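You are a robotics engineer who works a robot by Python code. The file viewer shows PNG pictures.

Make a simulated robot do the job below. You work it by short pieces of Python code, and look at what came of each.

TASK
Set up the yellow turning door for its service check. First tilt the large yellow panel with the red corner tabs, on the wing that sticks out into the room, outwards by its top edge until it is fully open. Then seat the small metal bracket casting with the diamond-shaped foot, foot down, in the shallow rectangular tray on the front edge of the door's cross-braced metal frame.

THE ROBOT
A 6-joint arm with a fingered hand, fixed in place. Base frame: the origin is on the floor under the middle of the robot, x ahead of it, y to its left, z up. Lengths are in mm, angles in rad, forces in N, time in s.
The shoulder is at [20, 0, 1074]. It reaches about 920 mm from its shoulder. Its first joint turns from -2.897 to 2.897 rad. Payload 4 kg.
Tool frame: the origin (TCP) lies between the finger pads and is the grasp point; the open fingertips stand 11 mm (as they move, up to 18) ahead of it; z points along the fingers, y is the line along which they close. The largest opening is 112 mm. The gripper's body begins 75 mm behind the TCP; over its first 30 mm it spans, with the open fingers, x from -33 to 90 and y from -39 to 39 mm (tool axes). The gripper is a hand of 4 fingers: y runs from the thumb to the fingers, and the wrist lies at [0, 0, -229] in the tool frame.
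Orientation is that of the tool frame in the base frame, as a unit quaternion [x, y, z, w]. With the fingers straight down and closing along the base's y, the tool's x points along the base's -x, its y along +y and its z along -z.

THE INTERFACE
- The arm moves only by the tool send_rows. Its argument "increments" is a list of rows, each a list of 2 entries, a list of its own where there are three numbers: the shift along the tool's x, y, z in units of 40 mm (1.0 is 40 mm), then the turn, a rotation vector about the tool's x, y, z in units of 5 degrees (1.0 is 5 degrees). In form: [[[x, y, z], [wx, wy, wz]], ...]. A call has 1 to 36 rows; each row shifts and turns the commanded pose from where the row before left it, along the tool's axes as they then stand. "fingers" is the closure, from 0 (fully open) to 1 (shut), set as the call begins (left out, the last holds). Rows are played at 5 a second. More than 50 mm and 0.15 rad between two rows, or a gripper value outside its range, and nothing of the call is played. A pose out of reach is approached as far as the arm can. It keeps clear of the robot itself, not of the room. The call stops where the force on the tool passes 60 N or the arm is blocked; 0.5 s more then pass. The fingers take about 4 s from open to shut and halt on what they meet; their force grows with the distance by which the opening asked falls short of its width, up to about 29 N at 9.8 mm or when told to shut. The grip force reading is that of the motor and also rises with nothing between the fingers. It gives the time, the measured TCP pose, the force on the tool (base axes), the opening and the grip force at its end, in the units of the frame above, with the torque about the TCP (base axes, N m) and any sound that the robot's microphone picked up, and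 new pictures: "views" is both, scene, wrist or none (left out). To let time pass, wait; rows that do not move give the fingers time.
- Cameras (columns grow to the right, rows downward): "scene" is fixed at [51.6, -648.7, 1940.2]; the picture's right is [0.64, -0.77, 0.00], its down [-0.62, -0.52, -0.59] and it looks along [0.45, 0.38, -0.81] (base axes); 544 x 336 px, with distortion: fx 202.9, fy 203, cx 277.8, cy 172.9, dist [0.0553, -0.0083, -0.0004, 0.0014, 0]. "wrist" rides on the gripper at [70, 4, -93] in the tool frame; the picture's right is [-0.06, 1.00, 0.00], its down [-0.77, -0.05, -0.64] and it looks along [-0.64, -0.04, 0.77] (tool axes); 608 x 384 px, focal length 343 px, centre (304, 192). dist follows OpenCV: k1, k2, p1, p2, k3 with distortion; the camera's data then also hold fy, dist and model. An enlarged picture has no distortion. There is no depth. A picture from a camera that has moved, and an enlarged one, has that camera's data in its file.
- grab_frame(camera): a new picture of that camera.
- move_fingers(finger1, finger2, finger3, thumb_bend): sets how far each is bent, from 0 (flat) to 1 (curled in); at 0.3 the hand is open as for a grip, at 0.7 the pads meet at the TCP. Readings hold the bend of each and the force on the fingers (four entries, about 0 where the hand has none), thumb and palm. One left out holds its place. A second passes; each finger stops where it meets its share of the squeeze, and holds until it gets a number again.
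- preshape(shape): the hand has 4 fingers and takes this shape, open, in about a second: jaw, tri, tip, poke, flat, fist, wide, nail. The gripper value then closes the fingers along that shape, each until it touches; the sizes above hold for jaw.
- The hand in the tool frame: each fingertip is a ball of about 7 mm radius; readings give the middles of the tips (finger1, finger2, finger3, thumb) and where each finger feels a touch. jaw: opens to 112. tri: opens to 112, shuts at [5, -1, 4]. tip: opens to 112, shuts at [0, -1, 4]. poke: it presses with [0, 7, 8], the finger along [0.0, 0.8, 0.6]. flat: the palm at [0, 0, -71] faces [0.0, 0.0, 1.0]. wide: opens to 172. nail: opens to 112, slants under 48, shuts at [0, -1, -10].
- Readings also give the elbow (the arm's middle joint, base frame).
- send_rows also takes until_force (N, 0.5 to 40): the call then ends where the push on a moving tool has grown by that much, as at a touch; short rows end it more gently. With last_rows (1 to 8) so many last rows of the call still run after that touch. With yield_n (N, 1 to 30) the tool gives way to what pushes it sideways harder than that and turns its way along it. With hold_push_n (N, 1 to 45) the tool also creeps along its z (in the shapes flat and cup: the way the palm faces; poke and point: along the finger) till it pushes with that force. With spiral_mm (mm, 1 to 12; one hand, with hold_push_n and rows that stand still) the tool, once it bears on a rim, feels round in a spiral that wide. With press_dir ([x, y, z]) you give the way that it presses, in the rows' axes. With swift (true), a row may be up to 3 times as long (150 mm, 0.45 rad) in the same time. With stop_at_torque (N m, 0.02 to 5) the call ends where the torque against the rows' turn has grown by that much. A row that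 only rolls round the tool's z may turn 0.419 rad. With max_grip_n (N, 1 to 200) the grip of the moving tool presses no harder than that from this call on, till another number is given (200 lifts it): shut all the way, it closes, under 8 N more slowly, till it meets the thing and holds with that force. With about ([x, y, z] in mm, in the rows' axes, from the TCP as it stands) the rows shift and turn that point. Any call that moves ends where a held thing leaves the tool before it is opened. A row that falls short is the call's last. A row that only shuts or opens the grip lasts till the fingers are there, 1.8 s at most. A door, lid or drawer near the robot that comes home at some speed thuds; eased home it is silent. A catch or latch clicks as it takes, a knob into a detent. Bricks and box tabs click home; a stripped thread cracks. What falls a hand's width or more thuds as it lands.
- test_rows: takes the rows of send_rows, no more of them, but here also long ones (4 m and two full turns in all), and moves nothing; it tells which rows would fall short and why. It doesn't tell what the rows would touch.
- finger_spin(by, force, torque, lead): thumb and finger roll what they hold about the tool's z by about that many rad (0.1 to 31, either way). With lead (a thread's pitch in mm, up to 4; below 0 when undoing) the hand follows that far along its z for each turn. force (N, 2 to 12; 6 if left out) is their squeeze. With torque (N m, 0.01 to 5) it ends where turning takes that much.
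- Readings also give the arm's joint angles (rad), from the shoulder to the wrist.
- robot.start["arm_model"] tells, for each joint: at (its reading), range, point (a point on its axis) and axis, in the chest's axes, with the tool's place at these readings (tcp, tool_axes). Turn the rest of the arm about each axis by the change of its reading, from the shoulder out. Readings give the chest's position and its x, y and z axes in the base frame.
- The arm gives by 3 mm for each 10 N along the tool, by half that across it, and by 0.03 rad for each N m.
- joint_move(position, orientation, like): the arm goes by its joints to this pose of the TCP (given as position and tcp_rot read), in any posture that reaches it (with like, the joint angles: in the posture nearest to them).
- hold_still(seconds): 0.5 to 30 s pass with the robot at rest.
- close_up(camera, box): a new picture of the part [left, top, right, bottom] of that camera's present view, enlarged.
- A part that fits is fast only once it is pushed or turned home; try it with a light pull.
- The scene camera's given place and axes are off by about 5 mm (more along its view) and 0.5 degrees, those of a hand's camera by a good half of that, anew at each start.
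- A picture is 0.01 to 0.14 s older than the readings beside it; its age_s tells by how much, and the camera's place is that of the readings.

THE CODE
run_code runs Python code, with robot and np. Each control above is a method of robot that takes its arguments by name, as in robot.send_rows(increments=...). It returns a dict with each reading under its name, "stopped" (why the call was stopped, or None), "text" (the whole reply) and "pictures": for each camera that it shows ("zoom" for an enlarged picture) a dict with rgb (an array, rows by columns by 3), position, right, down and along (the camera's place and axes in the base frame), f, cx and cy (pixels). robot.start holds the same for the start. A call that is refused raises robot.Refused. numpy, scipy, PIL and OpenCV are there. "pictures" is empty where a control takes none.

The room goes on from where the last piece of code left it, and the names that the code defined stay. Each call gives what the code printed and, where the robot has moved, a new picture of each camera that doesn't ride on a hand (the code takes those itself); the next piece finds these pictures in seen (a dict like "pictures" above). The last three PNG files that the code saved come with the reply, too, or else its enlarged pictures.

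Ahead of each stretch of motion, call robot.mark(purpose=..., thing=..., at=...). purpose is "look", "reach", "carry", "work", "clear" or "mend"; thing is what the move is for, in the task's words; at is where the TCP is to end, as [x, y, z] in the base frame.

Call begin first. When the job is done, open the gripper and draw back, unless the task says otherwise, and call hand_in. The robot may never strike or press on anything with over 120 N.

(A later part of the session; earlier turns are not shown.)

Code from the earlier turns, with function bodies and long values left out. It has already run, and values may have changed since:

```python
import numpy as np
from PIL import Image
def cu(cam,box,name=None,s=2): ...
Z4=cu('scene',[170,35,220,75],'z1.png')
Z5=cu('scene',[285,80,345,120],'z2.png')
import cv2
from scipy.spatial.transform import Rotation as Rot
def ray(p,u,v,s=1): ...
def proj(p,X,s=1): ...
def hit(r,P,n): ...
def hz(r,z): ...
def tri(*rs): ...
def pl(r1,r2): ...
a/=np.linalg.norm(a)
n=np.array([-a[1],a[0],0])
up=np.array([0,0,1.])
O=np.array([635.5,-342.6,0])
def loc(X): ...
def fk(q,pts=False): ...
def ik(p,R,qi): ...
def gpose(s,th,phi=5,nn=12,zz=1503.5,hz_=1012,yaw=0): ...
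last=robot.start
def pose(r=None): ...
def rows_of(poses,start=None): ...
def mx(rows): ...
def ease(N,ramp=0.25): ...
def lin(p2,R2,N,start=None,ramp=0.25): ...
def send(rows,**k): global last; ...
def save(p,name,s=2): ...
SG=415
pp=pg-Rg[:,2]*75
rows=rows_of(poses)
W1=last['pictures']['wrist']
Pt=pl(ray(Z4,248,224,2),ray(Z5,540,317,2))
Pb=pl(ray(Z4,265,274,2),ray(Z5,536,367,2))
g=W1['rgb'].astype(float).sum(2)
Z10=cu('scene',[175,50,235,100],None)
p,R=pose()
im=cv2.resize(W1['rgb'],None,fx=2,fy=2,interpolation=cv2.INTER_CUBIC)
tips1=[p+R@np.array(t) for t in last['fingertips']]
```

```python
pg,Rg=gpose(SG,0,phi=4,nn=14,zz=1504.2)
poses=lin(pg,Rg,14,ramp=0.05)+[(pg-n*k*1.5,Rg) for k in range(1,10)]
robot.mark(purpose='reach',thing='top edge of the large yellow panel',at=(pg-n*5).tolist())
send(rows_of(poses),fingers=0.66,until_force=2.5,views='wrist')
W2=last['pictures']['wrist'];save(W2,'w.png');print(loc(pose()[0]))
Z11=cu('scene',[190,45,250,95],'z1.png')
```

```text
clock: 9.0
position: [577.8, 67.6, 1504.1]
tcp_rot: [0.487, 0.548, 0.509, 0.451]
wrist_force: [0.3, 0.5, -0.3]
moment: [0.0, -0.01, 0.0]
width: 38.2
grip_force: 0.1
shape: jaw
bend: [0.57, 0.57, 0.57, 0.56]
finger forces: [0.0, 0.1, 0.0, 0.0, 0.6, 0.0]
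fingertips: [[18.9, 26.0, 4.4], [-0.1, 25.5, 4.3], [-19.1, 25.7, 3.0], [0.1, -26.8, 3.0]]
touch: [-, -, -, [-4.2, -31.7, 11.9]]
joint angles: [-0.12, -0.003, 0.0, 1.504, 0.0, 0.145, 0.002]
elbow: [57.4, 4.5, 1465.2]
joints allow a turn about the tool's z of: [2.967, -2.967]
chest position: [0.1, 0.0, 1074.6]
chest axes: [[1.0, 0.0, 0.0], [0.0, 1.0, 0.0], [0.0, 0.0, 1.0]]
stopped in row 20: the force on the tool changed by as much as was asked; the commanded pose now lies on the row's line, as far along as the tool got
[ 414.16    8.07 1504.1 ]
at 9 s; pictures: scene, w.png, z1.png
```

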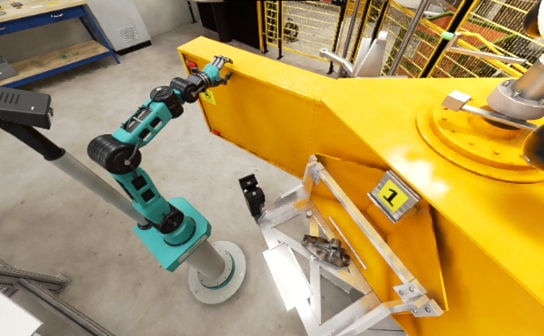

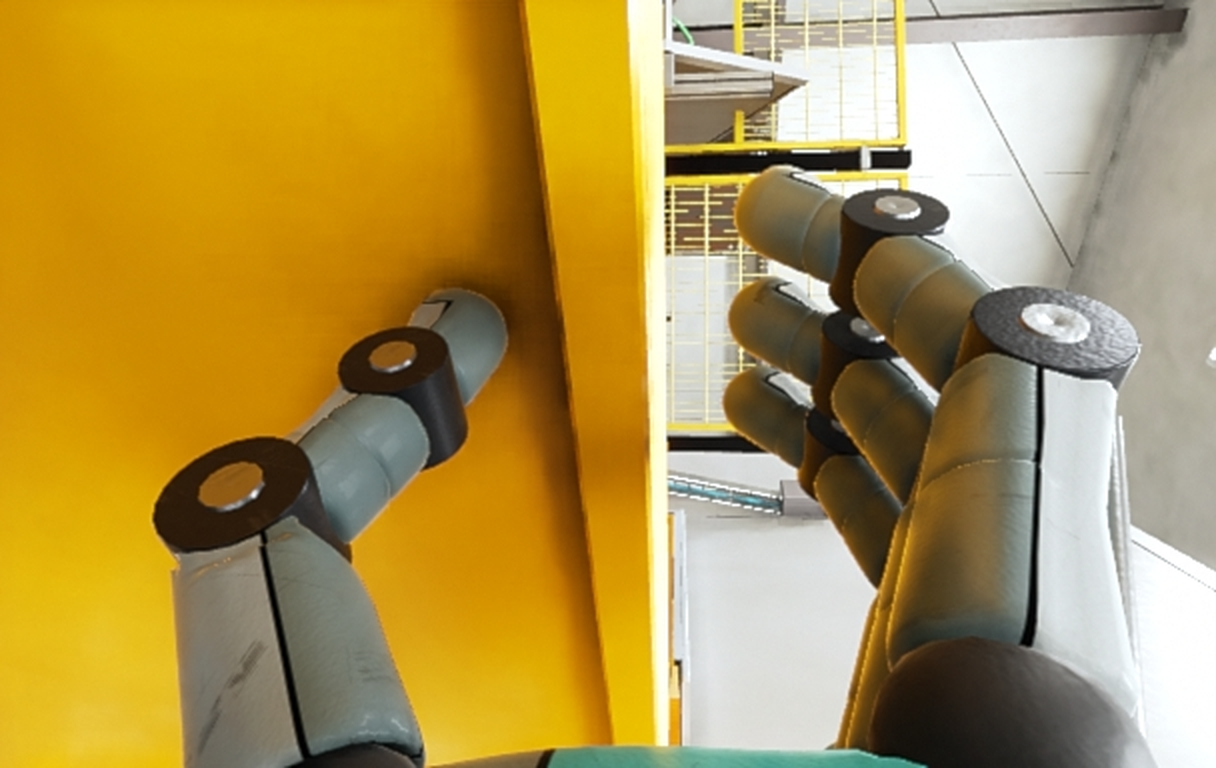

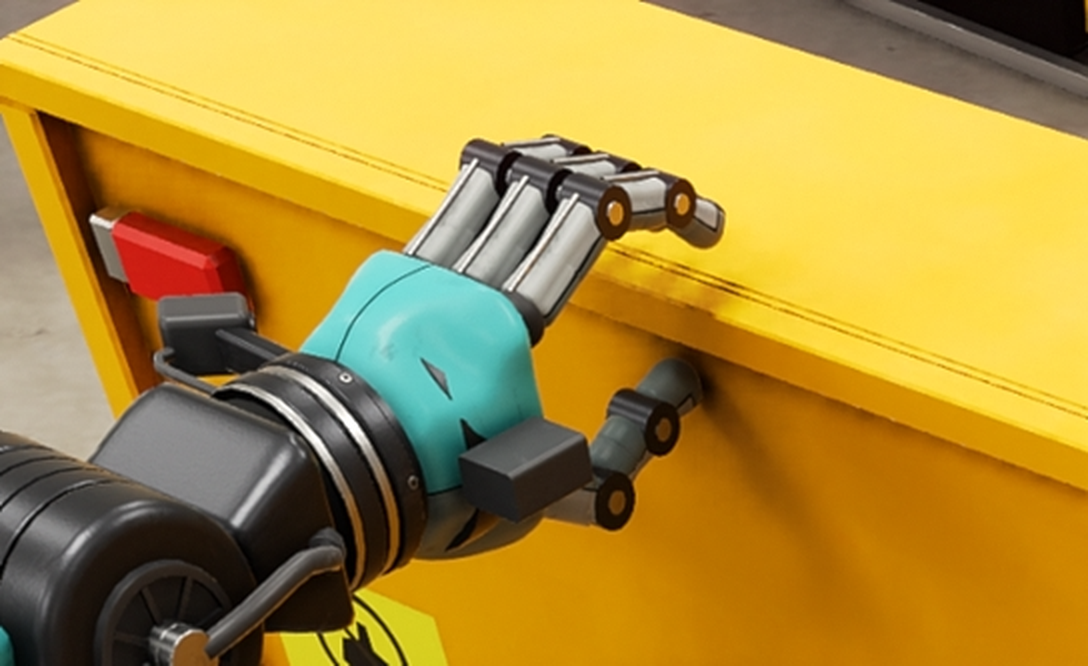

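```python
Z0=[[0,0,0],[0,0,0]]
robot.mark(purpose='reach',thing='top edge of the large yellow panel',at=(pose()[0]+n*2).tolist())
send([[[0,0,-0.05],[0,0,0]]]+[Z0]*7,fingers=1.0,views='wrist')
W3=last['pictures']['wrist'];save(W3,'w.png');print(loc(pose()[0]))
Z11=cu('scene',[190,45,250,95],'z1.png')
```

```text
clock: 11.0
position: [578.0, 67.4, 1503.4]
tcp_rot: [0.487, 0.548, 0.509, 0.451]
wrist_force: [1.7, 0.3, 0.8]
mean force: [0.2, 0.02, 0.05]
moment: [0.03, -0.06, -0.01]
width: 11.5
grip_force: 28.9
shape: jaw
bend: [0.68, 0.68, 0.68, 0.65]
finger forces: [8.7, 8.7, 8.8, 0.1, 26.8, 0.0]
fingertips: [[19.6, 9.7, 3.7], [0.1, 9.7, 3.7], [-19.0, 10.2, 4.2], [-0.3, -12.9, 1.6]]
touch: [[18.9, 5.3, 4.8], [0.1, 5.4, 4.2], [-19.1, 6.2, 3.5], [0.3, -8.8, 2.1]]
joint angles: [-0.12, -0.005, 0.0, 1.51, 0.002, 0.14, 0.002]
elbow: [54.0, 4.0, 1463.8]
joints allow a turn about the tool's z of: [2.967, -2.967]
chest position: [0.2, 0.0, 1074.6]
chest axes: [[1.0, 0.0, -0.0001], [0.0, 1.0, 0.0], [0.0001, 0.0, 1.0]]
[ 413.937    7.896 1503.4  ]
at 11 s; pictures: scene, w.png, z1.png
```

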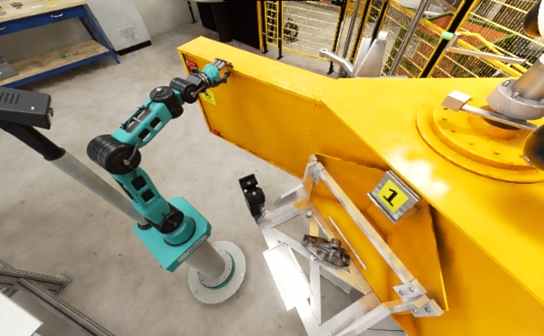

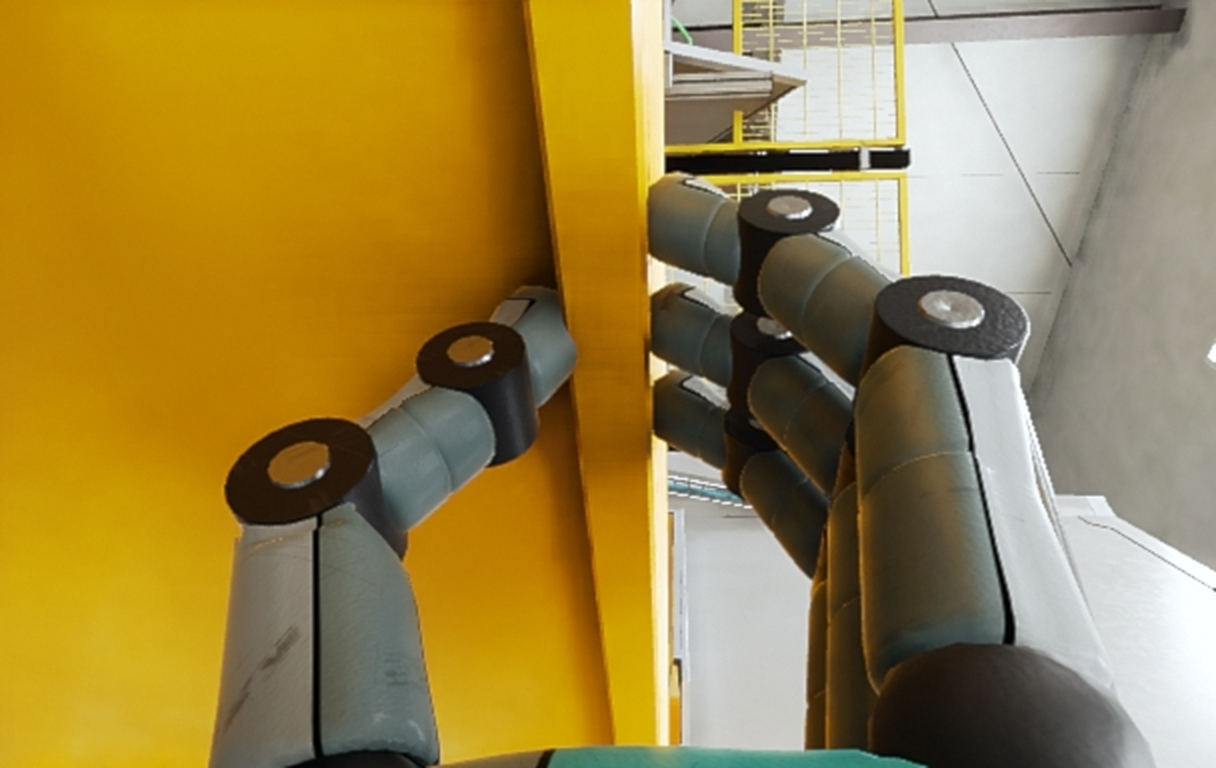

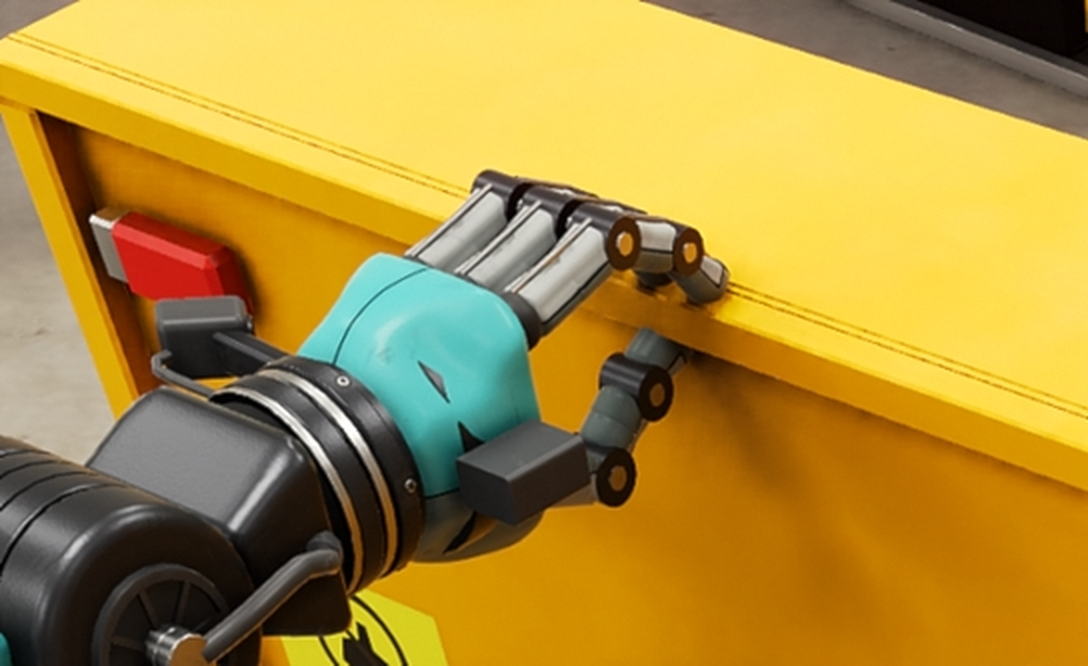

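```python
pG,RG=pose(); H=O+a*SG+n*6+up*1012
def arc(th,H_=None,k=1.0):
    H_=H if H_ is None else H_
    T=Rot.from_rotvec(-a*np.radians(th)).as_matrix(); T2=Rot.from_rotvec(-a*np.radians(th*k)).as_matrix()
    return H_+T@(pG-H_),T2@RG
ths=[0.25,0.6]+list(np.arange(1.1,8.2,0.5))
robot.mark(purpose='work',thing='large yellow panel',at=arc(ths[-1])[0].tolist())
send(rows_of([arc(t) for t in ths],start=(pG,RG)),until_force=22,views='wrist')
W4=last['pictures']['wrist'];save(W4,'w.png');print(loc(pose()[0]),loc(arc(ths[-1])[0]))
Z11=cu('scene',[150,25,335,185],'z1.png')
```

```text
clock: 14.8
position: [503.9, 58.4, 1494.9]
tcp_rot: [0.454, 0.511, 0.546, 0.484]
wrist_force: [-9.6, 0.8, -1.5]
moment: [0.01, -0.02, 0.0]
width: 11.2
grip_force: 28.7
shape: jaw
bend: [0.68, 0.68, 0.68, 0.65]
finger forces: [8.6, 8.5, 8.4, 0.0, 40.9, 0.0]
fingertips: [[19.6, 9.7, 3.7], [0.1, 9.7, 3.7], [-19.0, 10.2, 4.2], [-0.3, -12.9, 1.6]]
touch: [[19.0, 6.5, 4.3], [-0.3, 6.8, 3.5], [-18.9, 6.4, 3.5], [0.6, -9.3, 4.2]]
joint angles: [-0.122, -0.208, 0.0, 1.84, 0.002, -0.124, 0.0]
elbow: [-23.1, -5.6, 1463.0]
joints allow a turn about the tool's z of: [2.967, -2.967]
chest position: [-0.2, 0.0, 1074.6]
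chest axes: [[1.0, 0.0, 0.0003], [0.0, 1.0, 0.0], [-0.0003, 0.0, 1.0]]
[ 413.892   82.54  1494.9  ] [ 413.937   77.116 1498.231]
at 15 s; pictures: scene, w.png, z1.png
```

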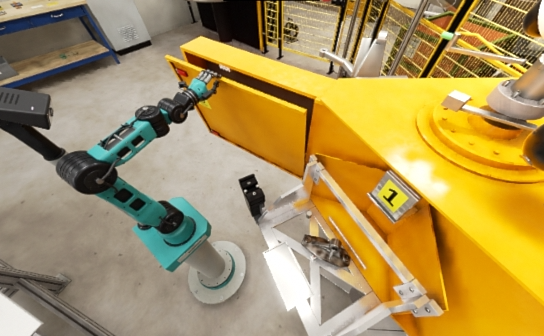

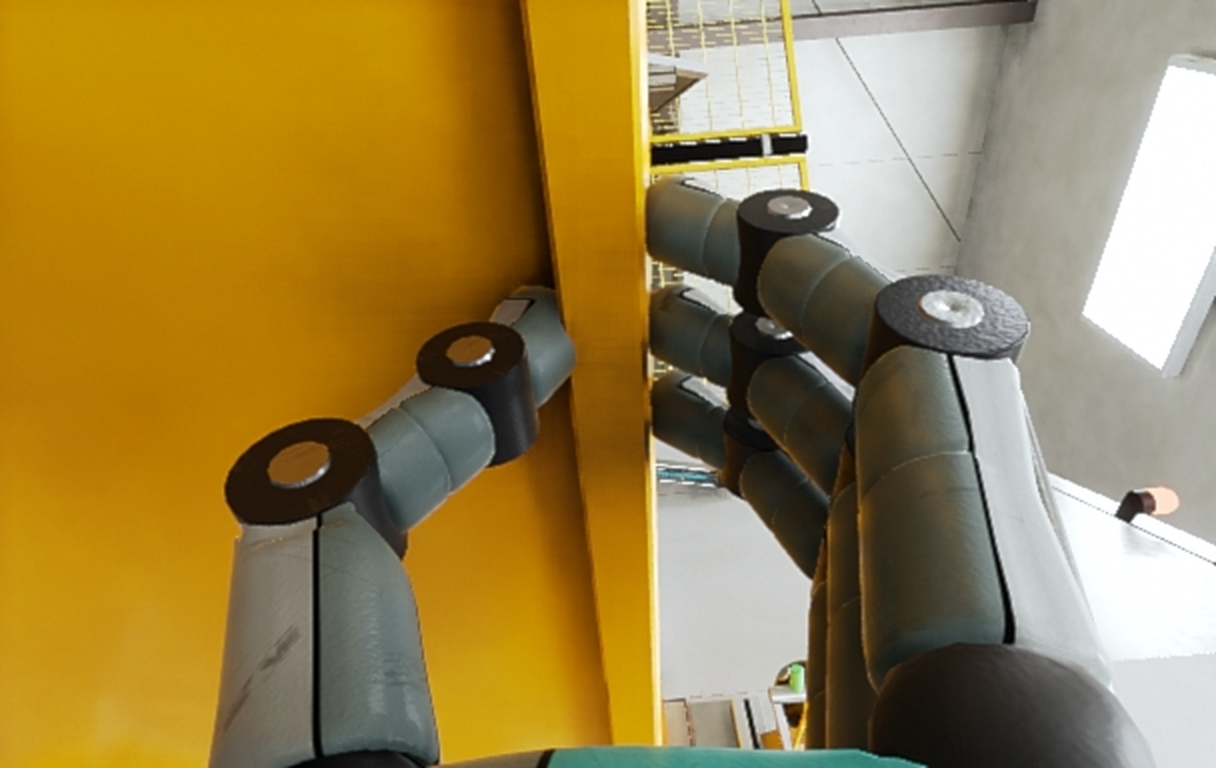

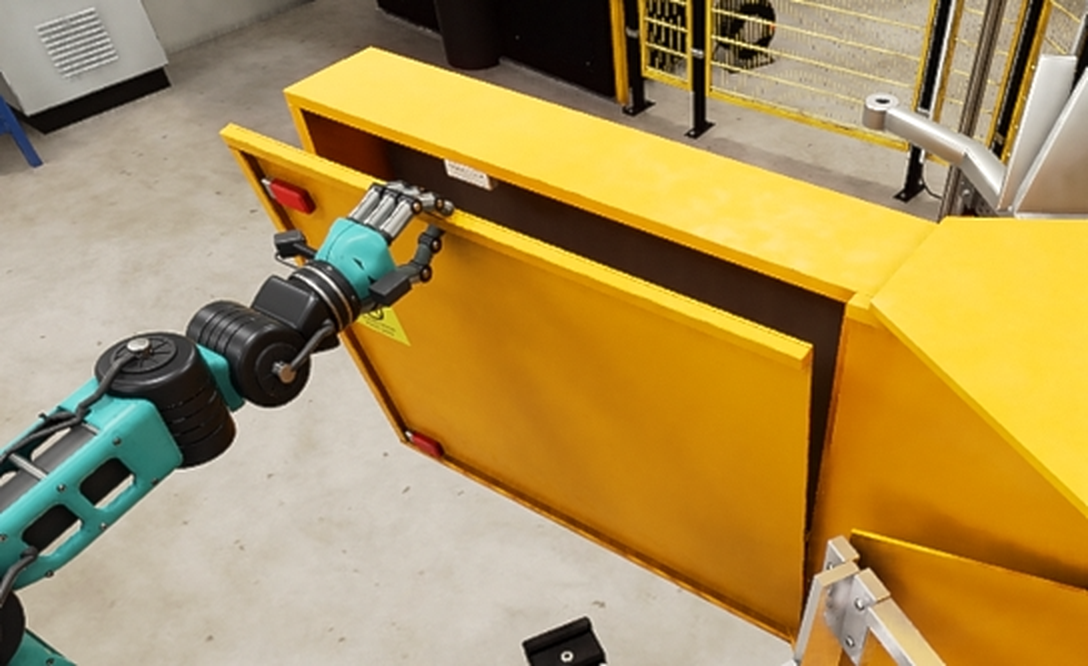

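```python
t0=ths[-1]; ths=list(np.arange(t0+0.5,17.2,0.5))
robot.mark(purpose='work',thing='large yellow panel',at=arc(ths[-1])[0].tolist())
send(rows_of([arc(t) for t in ths],start=arc(t0)),until_force=15,views='wrist')
def pstate():
    p,R=pose(); d=p-H; d0=pG-H; th=np.arctan2(d@n,d[2])-np.arctan2(d0@n,d0[2]); F=np.array(last['wrist_force'])
    er=n*np.sin(th)+up*np.cos(th); et=n*np.cos(th)-up*np.sin(th)
    print('theta',np.degrees(th),'r',np.hypot(d@n,d[2]),'F tang,rad,axial',F@et,F@er,F@a,'hand',np.degrees(Rot.from_matrix(R@RG.T).as_rotvec()@-a))
pstate()
W4=last['pictures']['wrist'];save(W4,'w.png',1)
Z11=cu('scene',[130,25,335,195],'z1.png')
```

```text
clock: 18.9
position: [426.3, 50.6, 1474.3]
tcp_rot: [0.418, 0.471, 0.583, 0.514]
wrist_force: [-16.3, -0.2, -9.5]
moment: [0.01, 0.1, -0.04]
width: 13.4
grip_force: 28.8
shape: jaw
bend: [0.69, 0.69, 0.69, 0.64]
finger forces: [8.5, 8.4, 8.4, 0.0, 51.8, 0.1]
fingertips: [[18.9, 8.5, 2.7], [0.0, 9.3, 2.2], [-18.6, 8.5, 3.5], [0.0, -13.3, 1.9]]
touch: [[18.9, 4.9, 3.5], [-0.4, 5.2, 4.3], [-19.0, 4.7, 2.8], [-1.6, -10.3, 3.8]]
joint angles: [-0.12, -0.4, 0.0, 2.161, -0.003, -0.401, 0.002]
elbow: [-97.6, -14.1, 1447.1]
joints allow a turn about the tool's z of: [2.967, -2.967]
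chest position: [-0.3, 0.0, 1074.6]
chest axes: [[1.0, 0.0, 0.0004], [0.0, 1.0, 0.0], [-0.0004, 0.0, 1.0]]
theta 18.260254827819004 r 487.43856109951895 F tang,rad,axial 18.366835248132777 -3.94363972768539 1.7570055965104066 hand 16.270007746970045
at 19 s; pictures: scene, w.png, z1.png
```

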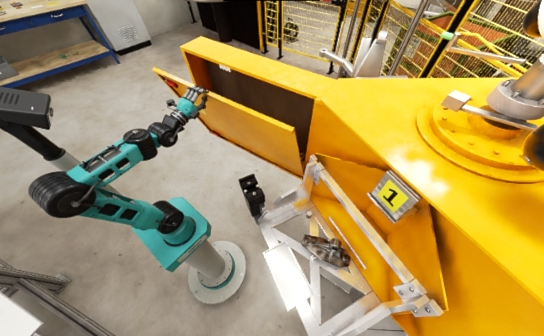

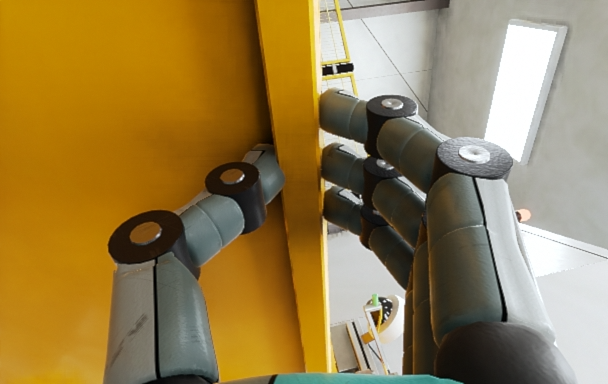

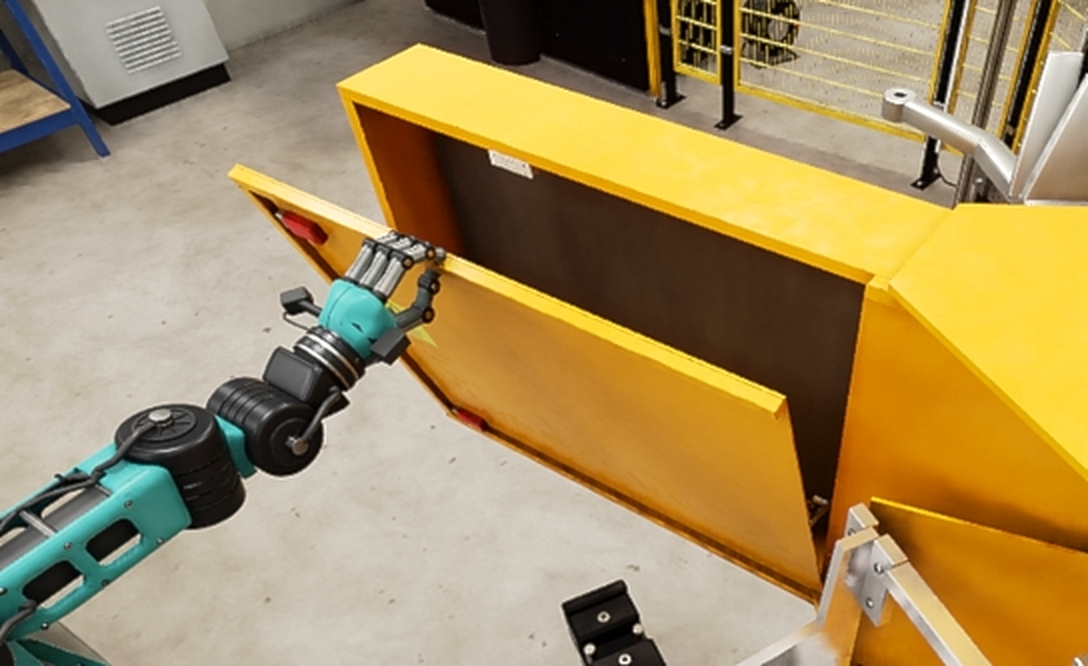

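```python
Z12=cu('scene',[290,145,320,170],'z1.png')
Z13=cu('scene',[210,58,240,80],'z2.png')
q=np.array(last['joint angles'])
for k in (1,0.8,0.6):
  for t in (20,24,26,28,30,33,36,40):
    p,_=arc(t);_,R=arc(17.1+(t-17.1)*k); qq,e=ik(p,R,q);print(k,t,qq.round(2),round(e,1),fk(qq,1)[2][3].round())
```

```text
1 20 [-0.12 -0.43  0.    2.23  0.01 -0.5   0.  ] 0.0 [-107.  -16. 1443.]
1 24 [-0.13 -0.5   0.    2.36  0.01 -0.63  0.  ] 0.0 [-131.  -19. 1434.]
1 26 [-0.13 -0.53  0.    2.42  0.01 -0.7   0.01] 0.0 [-142.  -21. 1429.]
1 28 [-0.14 -0.56  0.    2.49  0.02 -0.77  0.01] 0.0 [-151.  -23. 1424.]
1 30 [-0.19 -0.58  0.    2.55  0.1  -0.85  0.04] 0.0 [-158.  -35. 1420.]
1 33 [-0.12 -0.63  0.    2.57 -0.   -0.84  0.  ] 21.1 [-176.  -23. 1411.]
1 36 [-0.12 -0.68  0.    2.57 -0.   -0.79  0.  ] 46.8 [-194.  -25. 1400.]
1 40 [-0.12 -0.77  0.    2.57 -0.   -0.71  0.  ] 80.9 [-221.  -28. 1380.]
0.8 20 [-0.12 -0.43  0.    2.22  0.01 -0.48  0.  ] 0.0 [-108.  -16. 1443.]
0.8 24 [-0.13 -0.5   0.    2.35  0.01 -0.59  0.  ] 0.0 [-134.  -20. 1433.]
0.8 26 [-0.13 -0.54  0.    2.41  0.01 -0.64  0.01] 0.0 [-146.  -21. 1427.]
0.8 28 [-0.13 -0.57  0.    2.47  0.02 -0.7   0.01] 0.0 [-157.  -24. 1421.]
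0.8 30 [-0.16 -0.6   0.    2.53  0.05 -0.76  0.02] 0.0 [-167.  -31. 1416.]
0.8 33 [-0.12 -0.65  0.    2.57 -0.   -0.77  0.  ] 13.2 [-185.  -24. 1406.]
0.8 36 [-0.12 -0.71  0.    2.57 -0.   -0.7   0.  ] 37.0 [-205.  -26. 1392.]
0.8 40 [-0.12 -0.81  0.    2.57 -0.   -0.61  0.  ] 68.4 [-234.  -30. 1370.]
0.6 20 [-0.12 -0.43  0.    2.22  0.01 -0.47  0.  ] 0.0 [-109.  -16. 1443.]
0.6 24 [-0.13 -0.51  0.    2.33  0.01 -0.54  0.  ] 0.0 [-137.  -20. 1432.]
0.6 26 [-0.13 -0.55  0.    2.39  0.01 -0.58  0.  ] 0.0 [-150.  -22. 1425.]
0.6 28 [-0.13 -0.59  0.    2.44  0.02 -0.62  0.01] 0.0 [-162.  -24. 1419.]
0.6 30 [-0.15 -0.62  0.    2.5   0.04 -0.67  0.02] 0.0 [-174.  -30. 1412.]
0.6 33 [-0.11 -0.68  0.    2.57 -0.01 -0.7  -0.  ] 5.0 [-193.  -24. 1401.]
0.6 36 [-0.12 -0.74  0.    2.57 -0.   -0.63  0.  ] 26.8 [-214.  -27. 1386.]
0.6 40 [-0.12 -0.84  0.    2.57 -0.   -0.51  0.  ] 55.4 [-243.  -31. 1361.]
at 19 s; pictures: z1.png, z2.png
```

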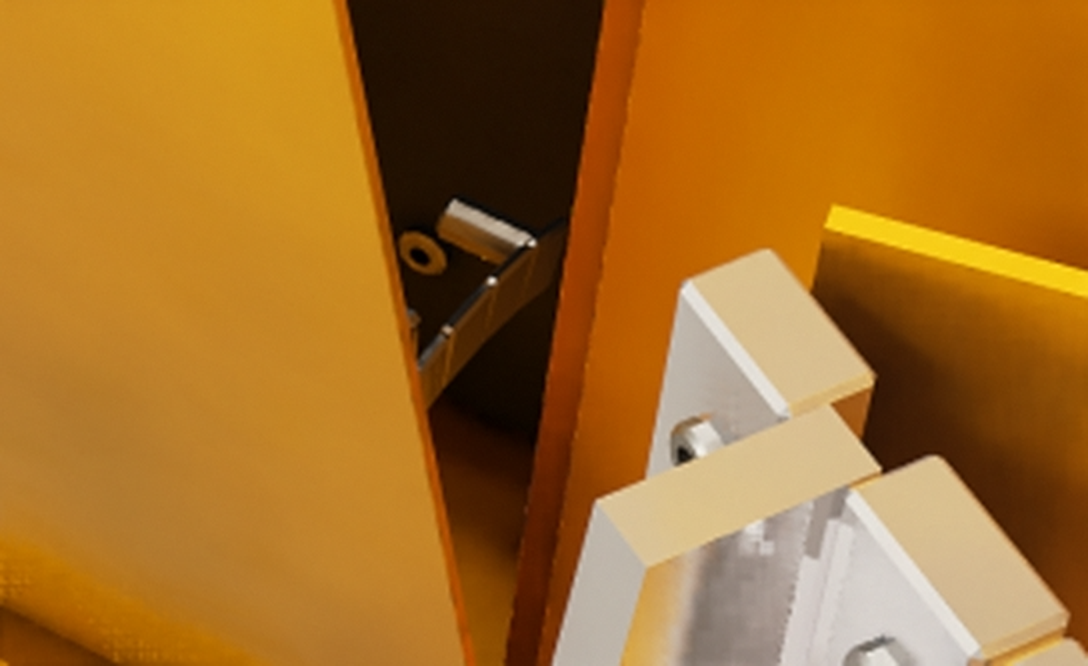

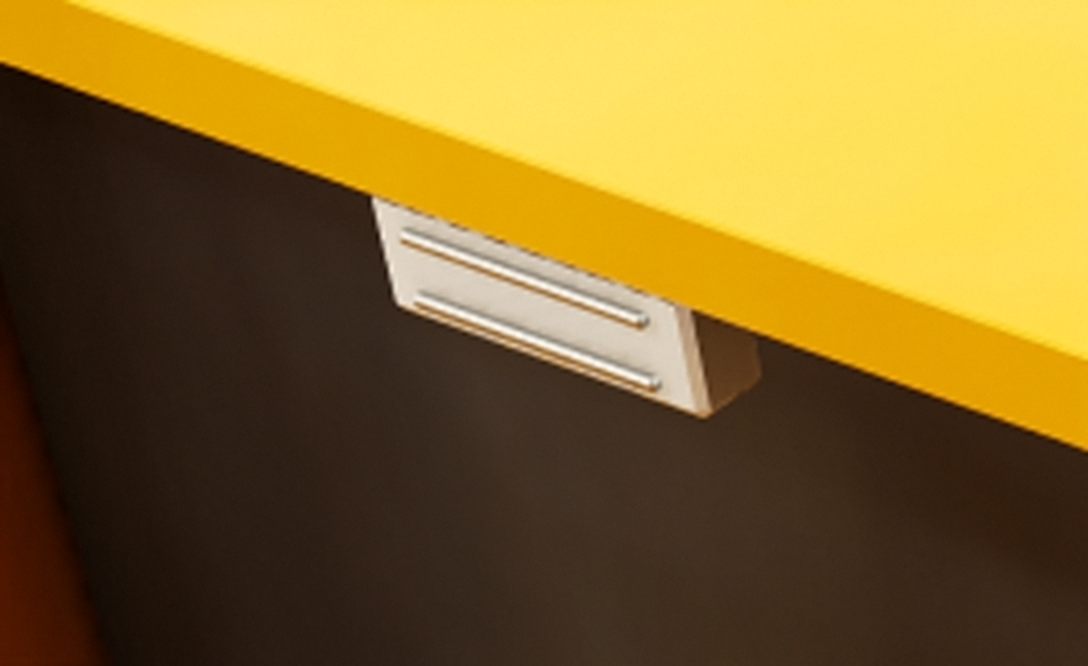

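```python
t0=ths[-1]; T0=t0
def arc2(t): return arc(t)[0],arc(T0+(t-T0)*0.85)[1]
ths=list(np.arange(t0+0.5,28.2,0.5))
rows=rows_of([arc2(t) for t in ths],start=arc(t0))
print(robot.test_rows(increments=rows)['text'])
robot.mark(purpose='work',thing='large yellow panel',at=arc(ths[-1])[0].tolist())
send(rows,until_force=20,views='wrist')
pstate()
W4=last['pictures']['wrist'];save(W4,'w.png',1)
Z11=cu('scene',[120,25,335,205],'z1.png')
Z12=cu('scene',[290,145,320,170],'z2.png')
```

```text
every row is in reach
fingertips at the last pose, as now bent (base frame): [[343.0, 58.0, 1452.0], [345.0, 39.0, 1452.0], [347.0, 20.0, 1452.0], [353.0, 40.0, 1430.0]]
clock: 23.7
position: [338.7, 41.0, 1430.6]
tcp_rot: [0.378, 0.427, 0.618, 0.542]
wrist_force: [-20.2, 12.0, -21.8]
moment: [0.08, 0.33, 0.02]
width: 15.1
grip_force: 28.5
shape: jaw
bend: [0.71, 0.71, 0.71, 0.63]
finger forces: [7.2, 7.4, 7.6, 0.0, 59.1, 0.0]
fingertips: [[18.3, 6.5, 1.8], [0.5, 5.4, 1.8], [-19.4, 5.8, 2.0], [0.3, -17.4, 2.0]]
touch: [[18.9, 1.9, 2.6], [0.1, 1.3, 3.4], [-19.8, 1.5, 2.9], [-0.5, -14.7, 4.0]]
joint angles: [-0.124, -0.599, 0.0, 2.513, -0.003, -0.702, 0.002]
elbow: [-166.6, -22.2, 1414.8]
joints allow a turn about the tool's z of: [2.967, -2.967]
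chest position: [-0.4, 0.5, 1074.6]
chest axes: [[1.0, 0.0, 0.0005], [0.0, 1.0, -0.0006], [-0.0005, 0.0006, 1.0]]
theta 29.87698298738927 r 483.83623592752383 F tang,rad,axial 26.999947770636364 -9.630135478256339 14.336781753703898 hand 24.797489559383703
at 24 s; pictures: scene, w.png, z1.png, z2.png
```

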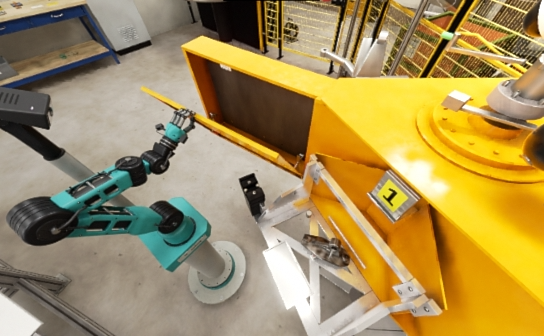

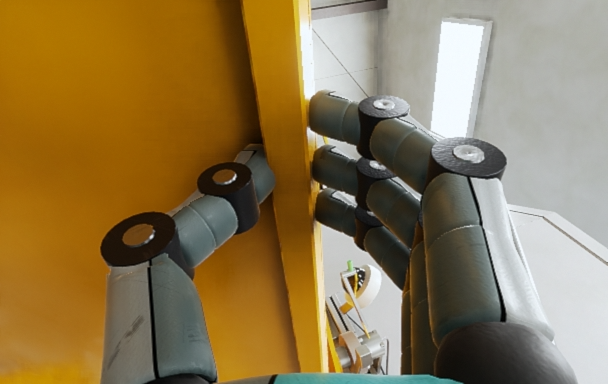

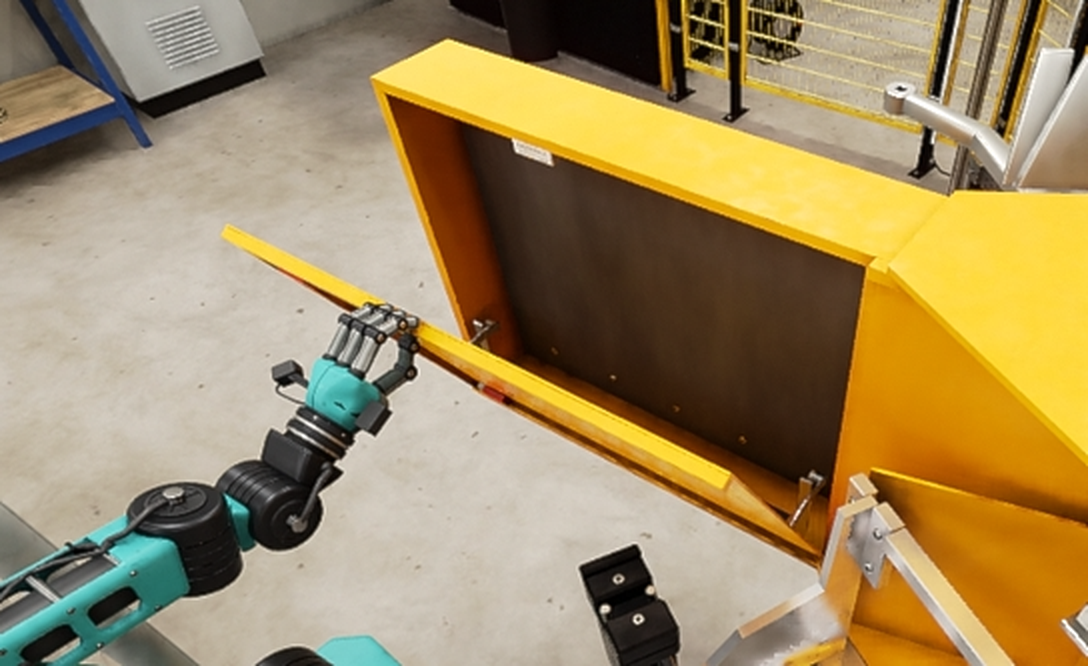

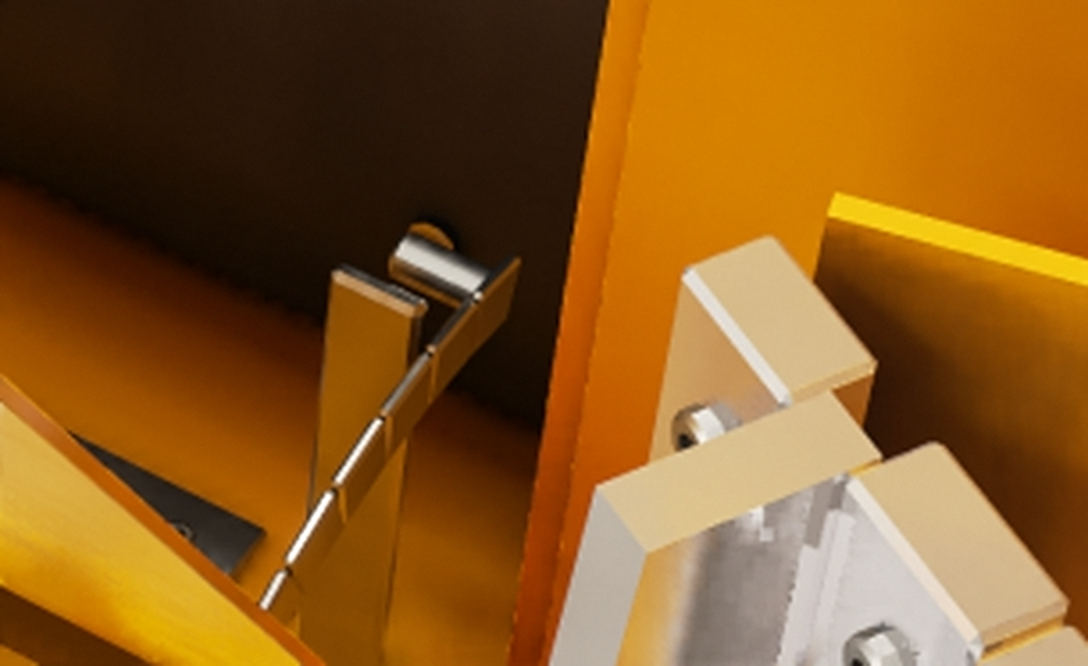

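```python
Z14=cu('scene',[198,108,222,126],'z1.png')
Z15=cu('scene',[292,149,308,163],'z2.png')
for z in (Z12,Z14,Z15): print({k:v for k,v in z.items() if k in('f','cx','cy')})
print(loc(pose()[0]),loc(arc2(ths[-1])[0]),ths[-1])
```

```text
{'f': 2709.2, 'cx': -90.3, 'cy': 371.3}
{'f': 3240.6, 'cx': 1345.8, 'cy': 1050.1}
{'f': 3240.6, 'cx': -82.0, 'cy': 435.7}
[ 416.437  248.635 1430.6  ] [ 413.937  239.128 1444.584] 28.1
at 24 s; pictures: z1.png, z2.png
```

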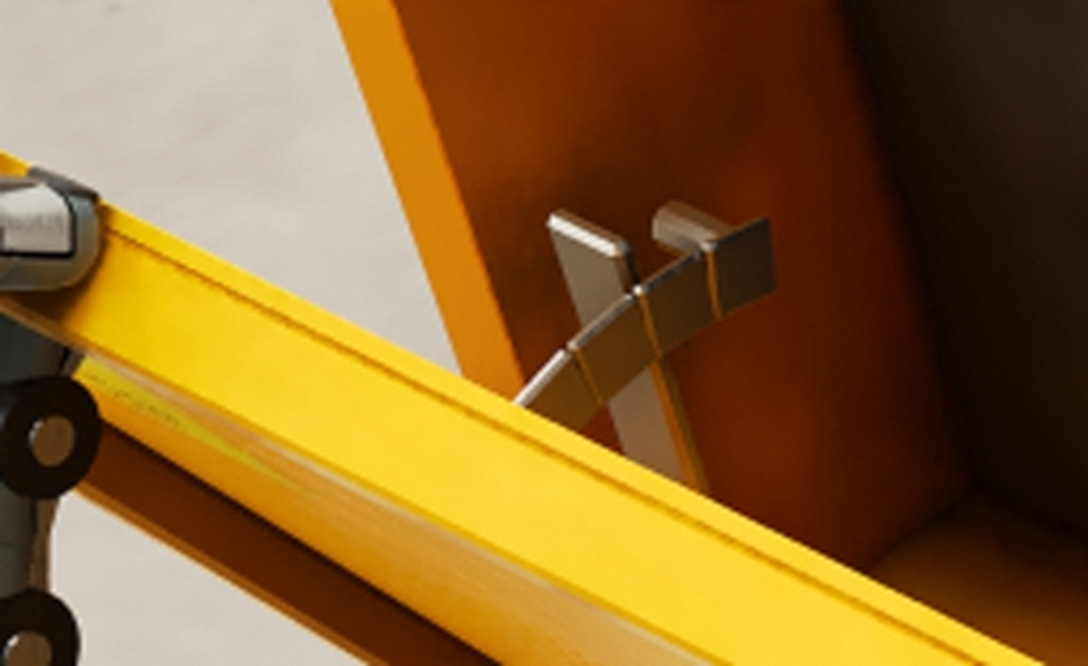

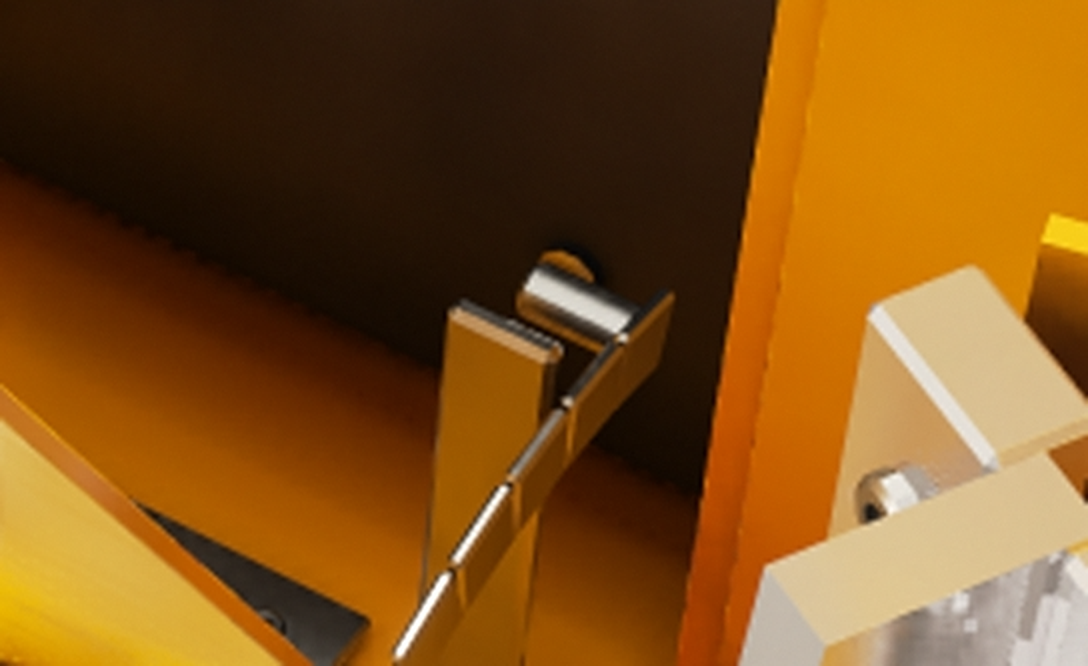

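```python
for s in (640,655,670): print(s,[loc(hit(ray(Z14,*uv,2),O+a*s,a)) for uv in ((666,225),(558,210))])
Z12a=dict(Z12); Z12a['cy']=Z12['cy']+6.5; Z12a['cx']=Z12['cx']-1
for s in (30,40,50,60): print(s,[loc(hit(ray(Z15,*uv,2),O+a*s,a)) for uv in ((531,290),(462,300))],loc(hit(ray(Z12a,450,220,2),O+a*s,a)))
for s in (20,30,40): print(s,[loc(hit(ray(Z12,*uv,2),O+a*s,a))[1:].round(1) for uv in ((520,258),(478,297),(430,350),(382,417),(332,490),(286,569))])
```

```text
640 [array([ 640.   ,  -24.003, 1150.444]), array([ 640.   ,   -1.682, 1168.465])]
655 [array([ 655.   ,  -34.996, 1136.887]), array([ 655.   ,  -12.292, 1155.218])]
670 [array([ 670.   ,  -45.989, 1123.331]), array([ 670.   ,  -22.902, 1141.971])]
30 [array([  30.   ,   14.809, 1195.196]), array([  30.   ,   39.3  , 1216.585])] [  30.      -5.545 1189.435]
40 [array([  40.   ,   -7.993, 1166.959]), array([  40.   ,   17.426, 1189.159])] [  40.     -29.119 1160.98 ]
50 [array([  50.   ,  -30.795, 1138.721]), array([  50.   ,   -4.447, 1161.732])] [  50.     -52.692 1132.524]
60 [array([  60.   ,  -53.597, 1110.484]), array([  60.   ,  -26.321, 1134.305])] [  60.     -76.265 1104.068]
20 [array([ -17.6, 1169.8]), array([  -0.1, 1175.7]), array([  18.8, 1179.4]), array([  36.4, 1178.1]), array([  54.3, 1175.7]), array([  70. , 1169.5])]
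30 [array([ -42.6, 1139.4]), array([ -24.4, 1145.6]), array([  -4.7, 1149.4]), array([  13.6, 1148.1]), array([  32.2, 1145.6]), array([  48.5, 1139.1])]
40 [array([ -67.5, 1109.1]), array([ -48.7, 1115.5]), array([ -28.3, 1119.4]), array([  -9.2, 1118.1]), array([  10.1, 1115.5]), array([  27. , 1108.8])]
at 24 s; pictures: none, as the robot has not moved
```

```python
for uv in ((731,473),(725,489),(820,556)): print(loc(hit(ray(Z11,*uv,2),O,a)))
for uv in ((0,385),(308,665)): print(loc(hit(ray(Z15,*uv,2),O,a)))
pc,Rc=arc2(28.1); tb=np.array([0,-15,2.]); H2=O+a*SG-n*11+up*1030
def arc3(d,dp):
    T=Rot.from_rotvec(-a*np.radians(d)).as_matrix(); R=Rot.from_rotvec(a*np.radians(dp)).as_matrix()@Rc
    X=H2+T@(pc+Rc@tb-H2)
    er=(X-H2);er-=a*(er@a);er/=np.linalg.norm(er)
    X=X+a*(2.2*min(d/2,1)+0.08*d)-er*2.5*min(d/3,1)
    return X-R@tb,R
from scipy.optimize import brentq
q=np.array(last['joint angles'])
for d in (1,2,4,6,8,10,11,12,13,14):
    out=[]
    for lim in (2.50,2.53,2.555):
        def f(dp):
            p,R=arc3(d,dp);qq,e=ik(p-R[:,2]*2,R,q);return qq[3]+e/100-lim
        out.append(round(brentq(f,-20,45,xtol=0.02),1))
    p,R=arc3(d,out[1]);qq,e=ik(p,R,q);print(d,out,qq.round(2),fk(qq,1)[2][3].round())
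ds=np.arange(0.4,13.3,0.4); dps=np.interp(ds,[0,2,6,10,13.2],[0,3,10,16,19])
print(robot.test_rows(increments=rows_of([arc3(d,dp) for d,dp in zip(ds,dps)],start=(pc,Rc)))['text'])
```

```text
[   0.     250.274 1444.508]
[  -0.     259.732 1432.783]
[  -0.      11.511 1035.579]
[  -0.     222.299 1398.329]
[   0.     139.884 1258.998]
1 [0.3, -2.6, -5.0] [-0.24 -0.57  0.    2.52  0.16 -0.82  0.07] [-152.  -41. 1422.]
2 [2.7, 0.1, -2.0] [-0.38 -0.6   0.    2.52  0.33 -0.72  0.12] [-155.  -71. 1416.]
4 [8.2, 5.7, 3.5] [ 0.02 -0.68  0.    2.5  -0.16 -0.54 -0.04] [-194.    4. 1401.]
6 [9.9, 7.5, 5.4] [ 0.12 -0.73  0.    2.53 -0.26 -0.48 -0.06] [-208.   27. 1390.]
8 [13.0, 10.7, 8.7] [ 0.01 -0.78  0.    2.53 -0.13 -0.38 -0.02] [-226.    2. 1377.]
10 [16.1, 13.9, 12.0] [-0.03 -0.83  0.    2.53 -0.09 -0.27 -0.01] [-240.   -8. 1365.]
11 [17.6, 15.4, 13.5] [-0.04 -0.85  0.    2.53 -0.08 -0.23 -0.01] [-247.  -11. 1359.]
12 [19.2, 16.9, 15.1] [-0.05 -0.87  0.    2.53 -0.07 -0.18 -0.  ] [-253.  -13. 1353.]
13 [20.7, 18.4, 16.6] [-0.05 -0.89  0.    2.53 -0.07 -0.13 -0.  ] [-258.  -15. 1348.]
14 [22.1, 19.9, 18.1] [-0.06 -0.91  0.    2.53 -0.06 -0.09 -0.  ] [-263.  -17. 1342.]
would fall short: row 13, 17, 23 (row 13: joint 3, 4 at its end (1 is at the shoulder); short by 5.0 mm and 0.017 rad; another posture of the arm reaches the last pose)
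fingertips at the last pose, as now bent (base frame): [[266.0, 51.0, 1382.0], [269.0, 33.0, 1382.0], [271.0, 14.0, 1382.0], [270.0, 33.0, 1359.0]]
at 24 s; pictures: scene
```

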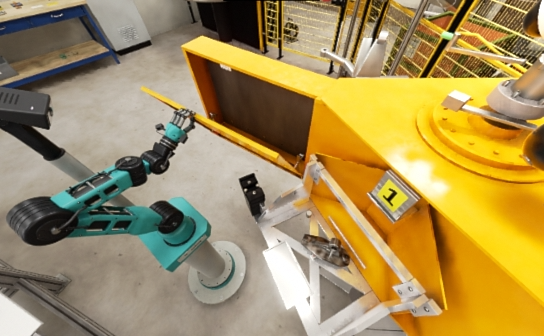

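```python
A1=np.array([20.1,0,0])
def arc3(d,dp,yaw=None,dr=None):
    T=Rot.from_rotvec(-a*np.radians(d)).as_matrix(); R=Rot.from_rotvec(a*np.radians(dp)).as_matrix()@Rc
    X=H2+T@(pc+Rc@tb-H2)
    er=(X-H2);er-=a*(er@a);er/=np.linalg.norm(er)
    X=X-er*(2.0*min(d/3,1) if dr is None else dr)
    Y=Rot.from_rotvec(up*(0.005*min(d/2,1)+0.0003*d if yaw is None else yaw)).as_matrix()
    return A1+Y@(X-R@tb-A1),Y@R
def dpf(d): return np.interp(d,[0,1.2,6,10,12,14],[0,0.8,9,15,17,19.5])
ds=np.arange(0.4,14.1,0.4)
print(RG[:,0],pose()[1][:,0],a)
print(robot.test_rows(increments=rows_of([arc3(d,dpf(d)) for d in ds],start=(pc,Rc)))['text'])
print(robot.test_rows(increments=[Z0])['text']); print([pc+Rc@np.array(t) for t in last['fingertips']])
```

```text
[-0.119  0.993  0.001] [-0.127  0.992  0.004] [-0.12   0.993  0.   ]
every row is in reach
fingertips at the last pose, as now bent (base frame): [[262.0, 50.0, 1378.0], [264.0, 31.0, 1378.0], [267.0, 12.0, 1378.0], [265.0, 31.0, 1355.0]]
every row is in reach
fingertips at the last pose, as now bent (base frame): [[343.0, 58.0, 1449.0], [345.0, 39.0, 1449.0], [348.0, 20.0, 1449.0], [354.0, 40.0, 1428.0]]
[array([ 345.473,   57.721, 1451.317]), array([ 348.014,   40.1  , 1450.265]), array([ 350.428,   20.347, 1450.675]), array([ 356.751,   40.99 , 1429.223])]
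at 24 s; pictures: scene
```

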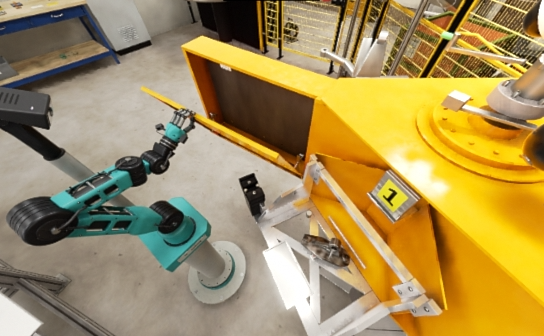

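```python
ds=np.arange(0.4,6.1,0.4)
poses=[arc3(d,dpf(d)) for d in ds]
robot.mark(purpose='work',thing='large yellow panel',at=poses[-1][0].tolist())
send(rows_of(poses,start=(pc,Rc)),until_force=26,views='wrist'); cmd=poses[-1]
pstate()
W4=last['pictures']['wrist'];save(W4,'w.png',2)
Z11=cu('scene',[150,105,200,145],'z1.png')
Z14=cu('scene',[198,108,222,126],'z2.png')
```

```text
clock: 27.0
position: [302.9, 39.5, 1401.6]
tcp_rot: [0.418, 0.471, 0.588, 0.507]
wrist_force: [-18.8, 13.2, -25.3]
moment: [0.18, 0.14, -0.03]
width: 15.7
grip_force: 29.3
shape: jaw
bend: [0.75, 0.74, 0.74, 0.6]
finger forces: [6.8, 8.3, 8.8, 0.0, 54.7, 0.0]
fingertips: [[18.6, -0.4, 0.0], [0.1, 0.8, -0.7], [-19.4, 2.3, 0.0], [0.2, -22.2, 3.9]]
touch: [[19.4, -3.9, 1.6], [-0.1, -2.7, 2.6], [-19.4, -2.9, 2.2], [-0.7, -22.5, -0.1]]
joint angles: [-0.099, -0.759, 0.0, 2.545, -0.037, -0.424, 0.007]
elbow: [-217.3, -23.7, 1382.2]
joints allow a turn about the tool's z of: [2.967, -2.967]
chest position: [-0.4, 0.3, 1073.7]
chest axes: [[1.0, 0.0, 0.0005], [0.0, 1.0, -0.0005], [-0.0005, 0.0005, 1.0]]
theta 35.32348350134964 r 478.8216845722492 F tang,rad,axial 28.56430492093885 -10.766439240114199 15.360152032859498 hand 16.205247044549278
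at 27 s; pictures: scene, w.png, z1.png, z2.png
```

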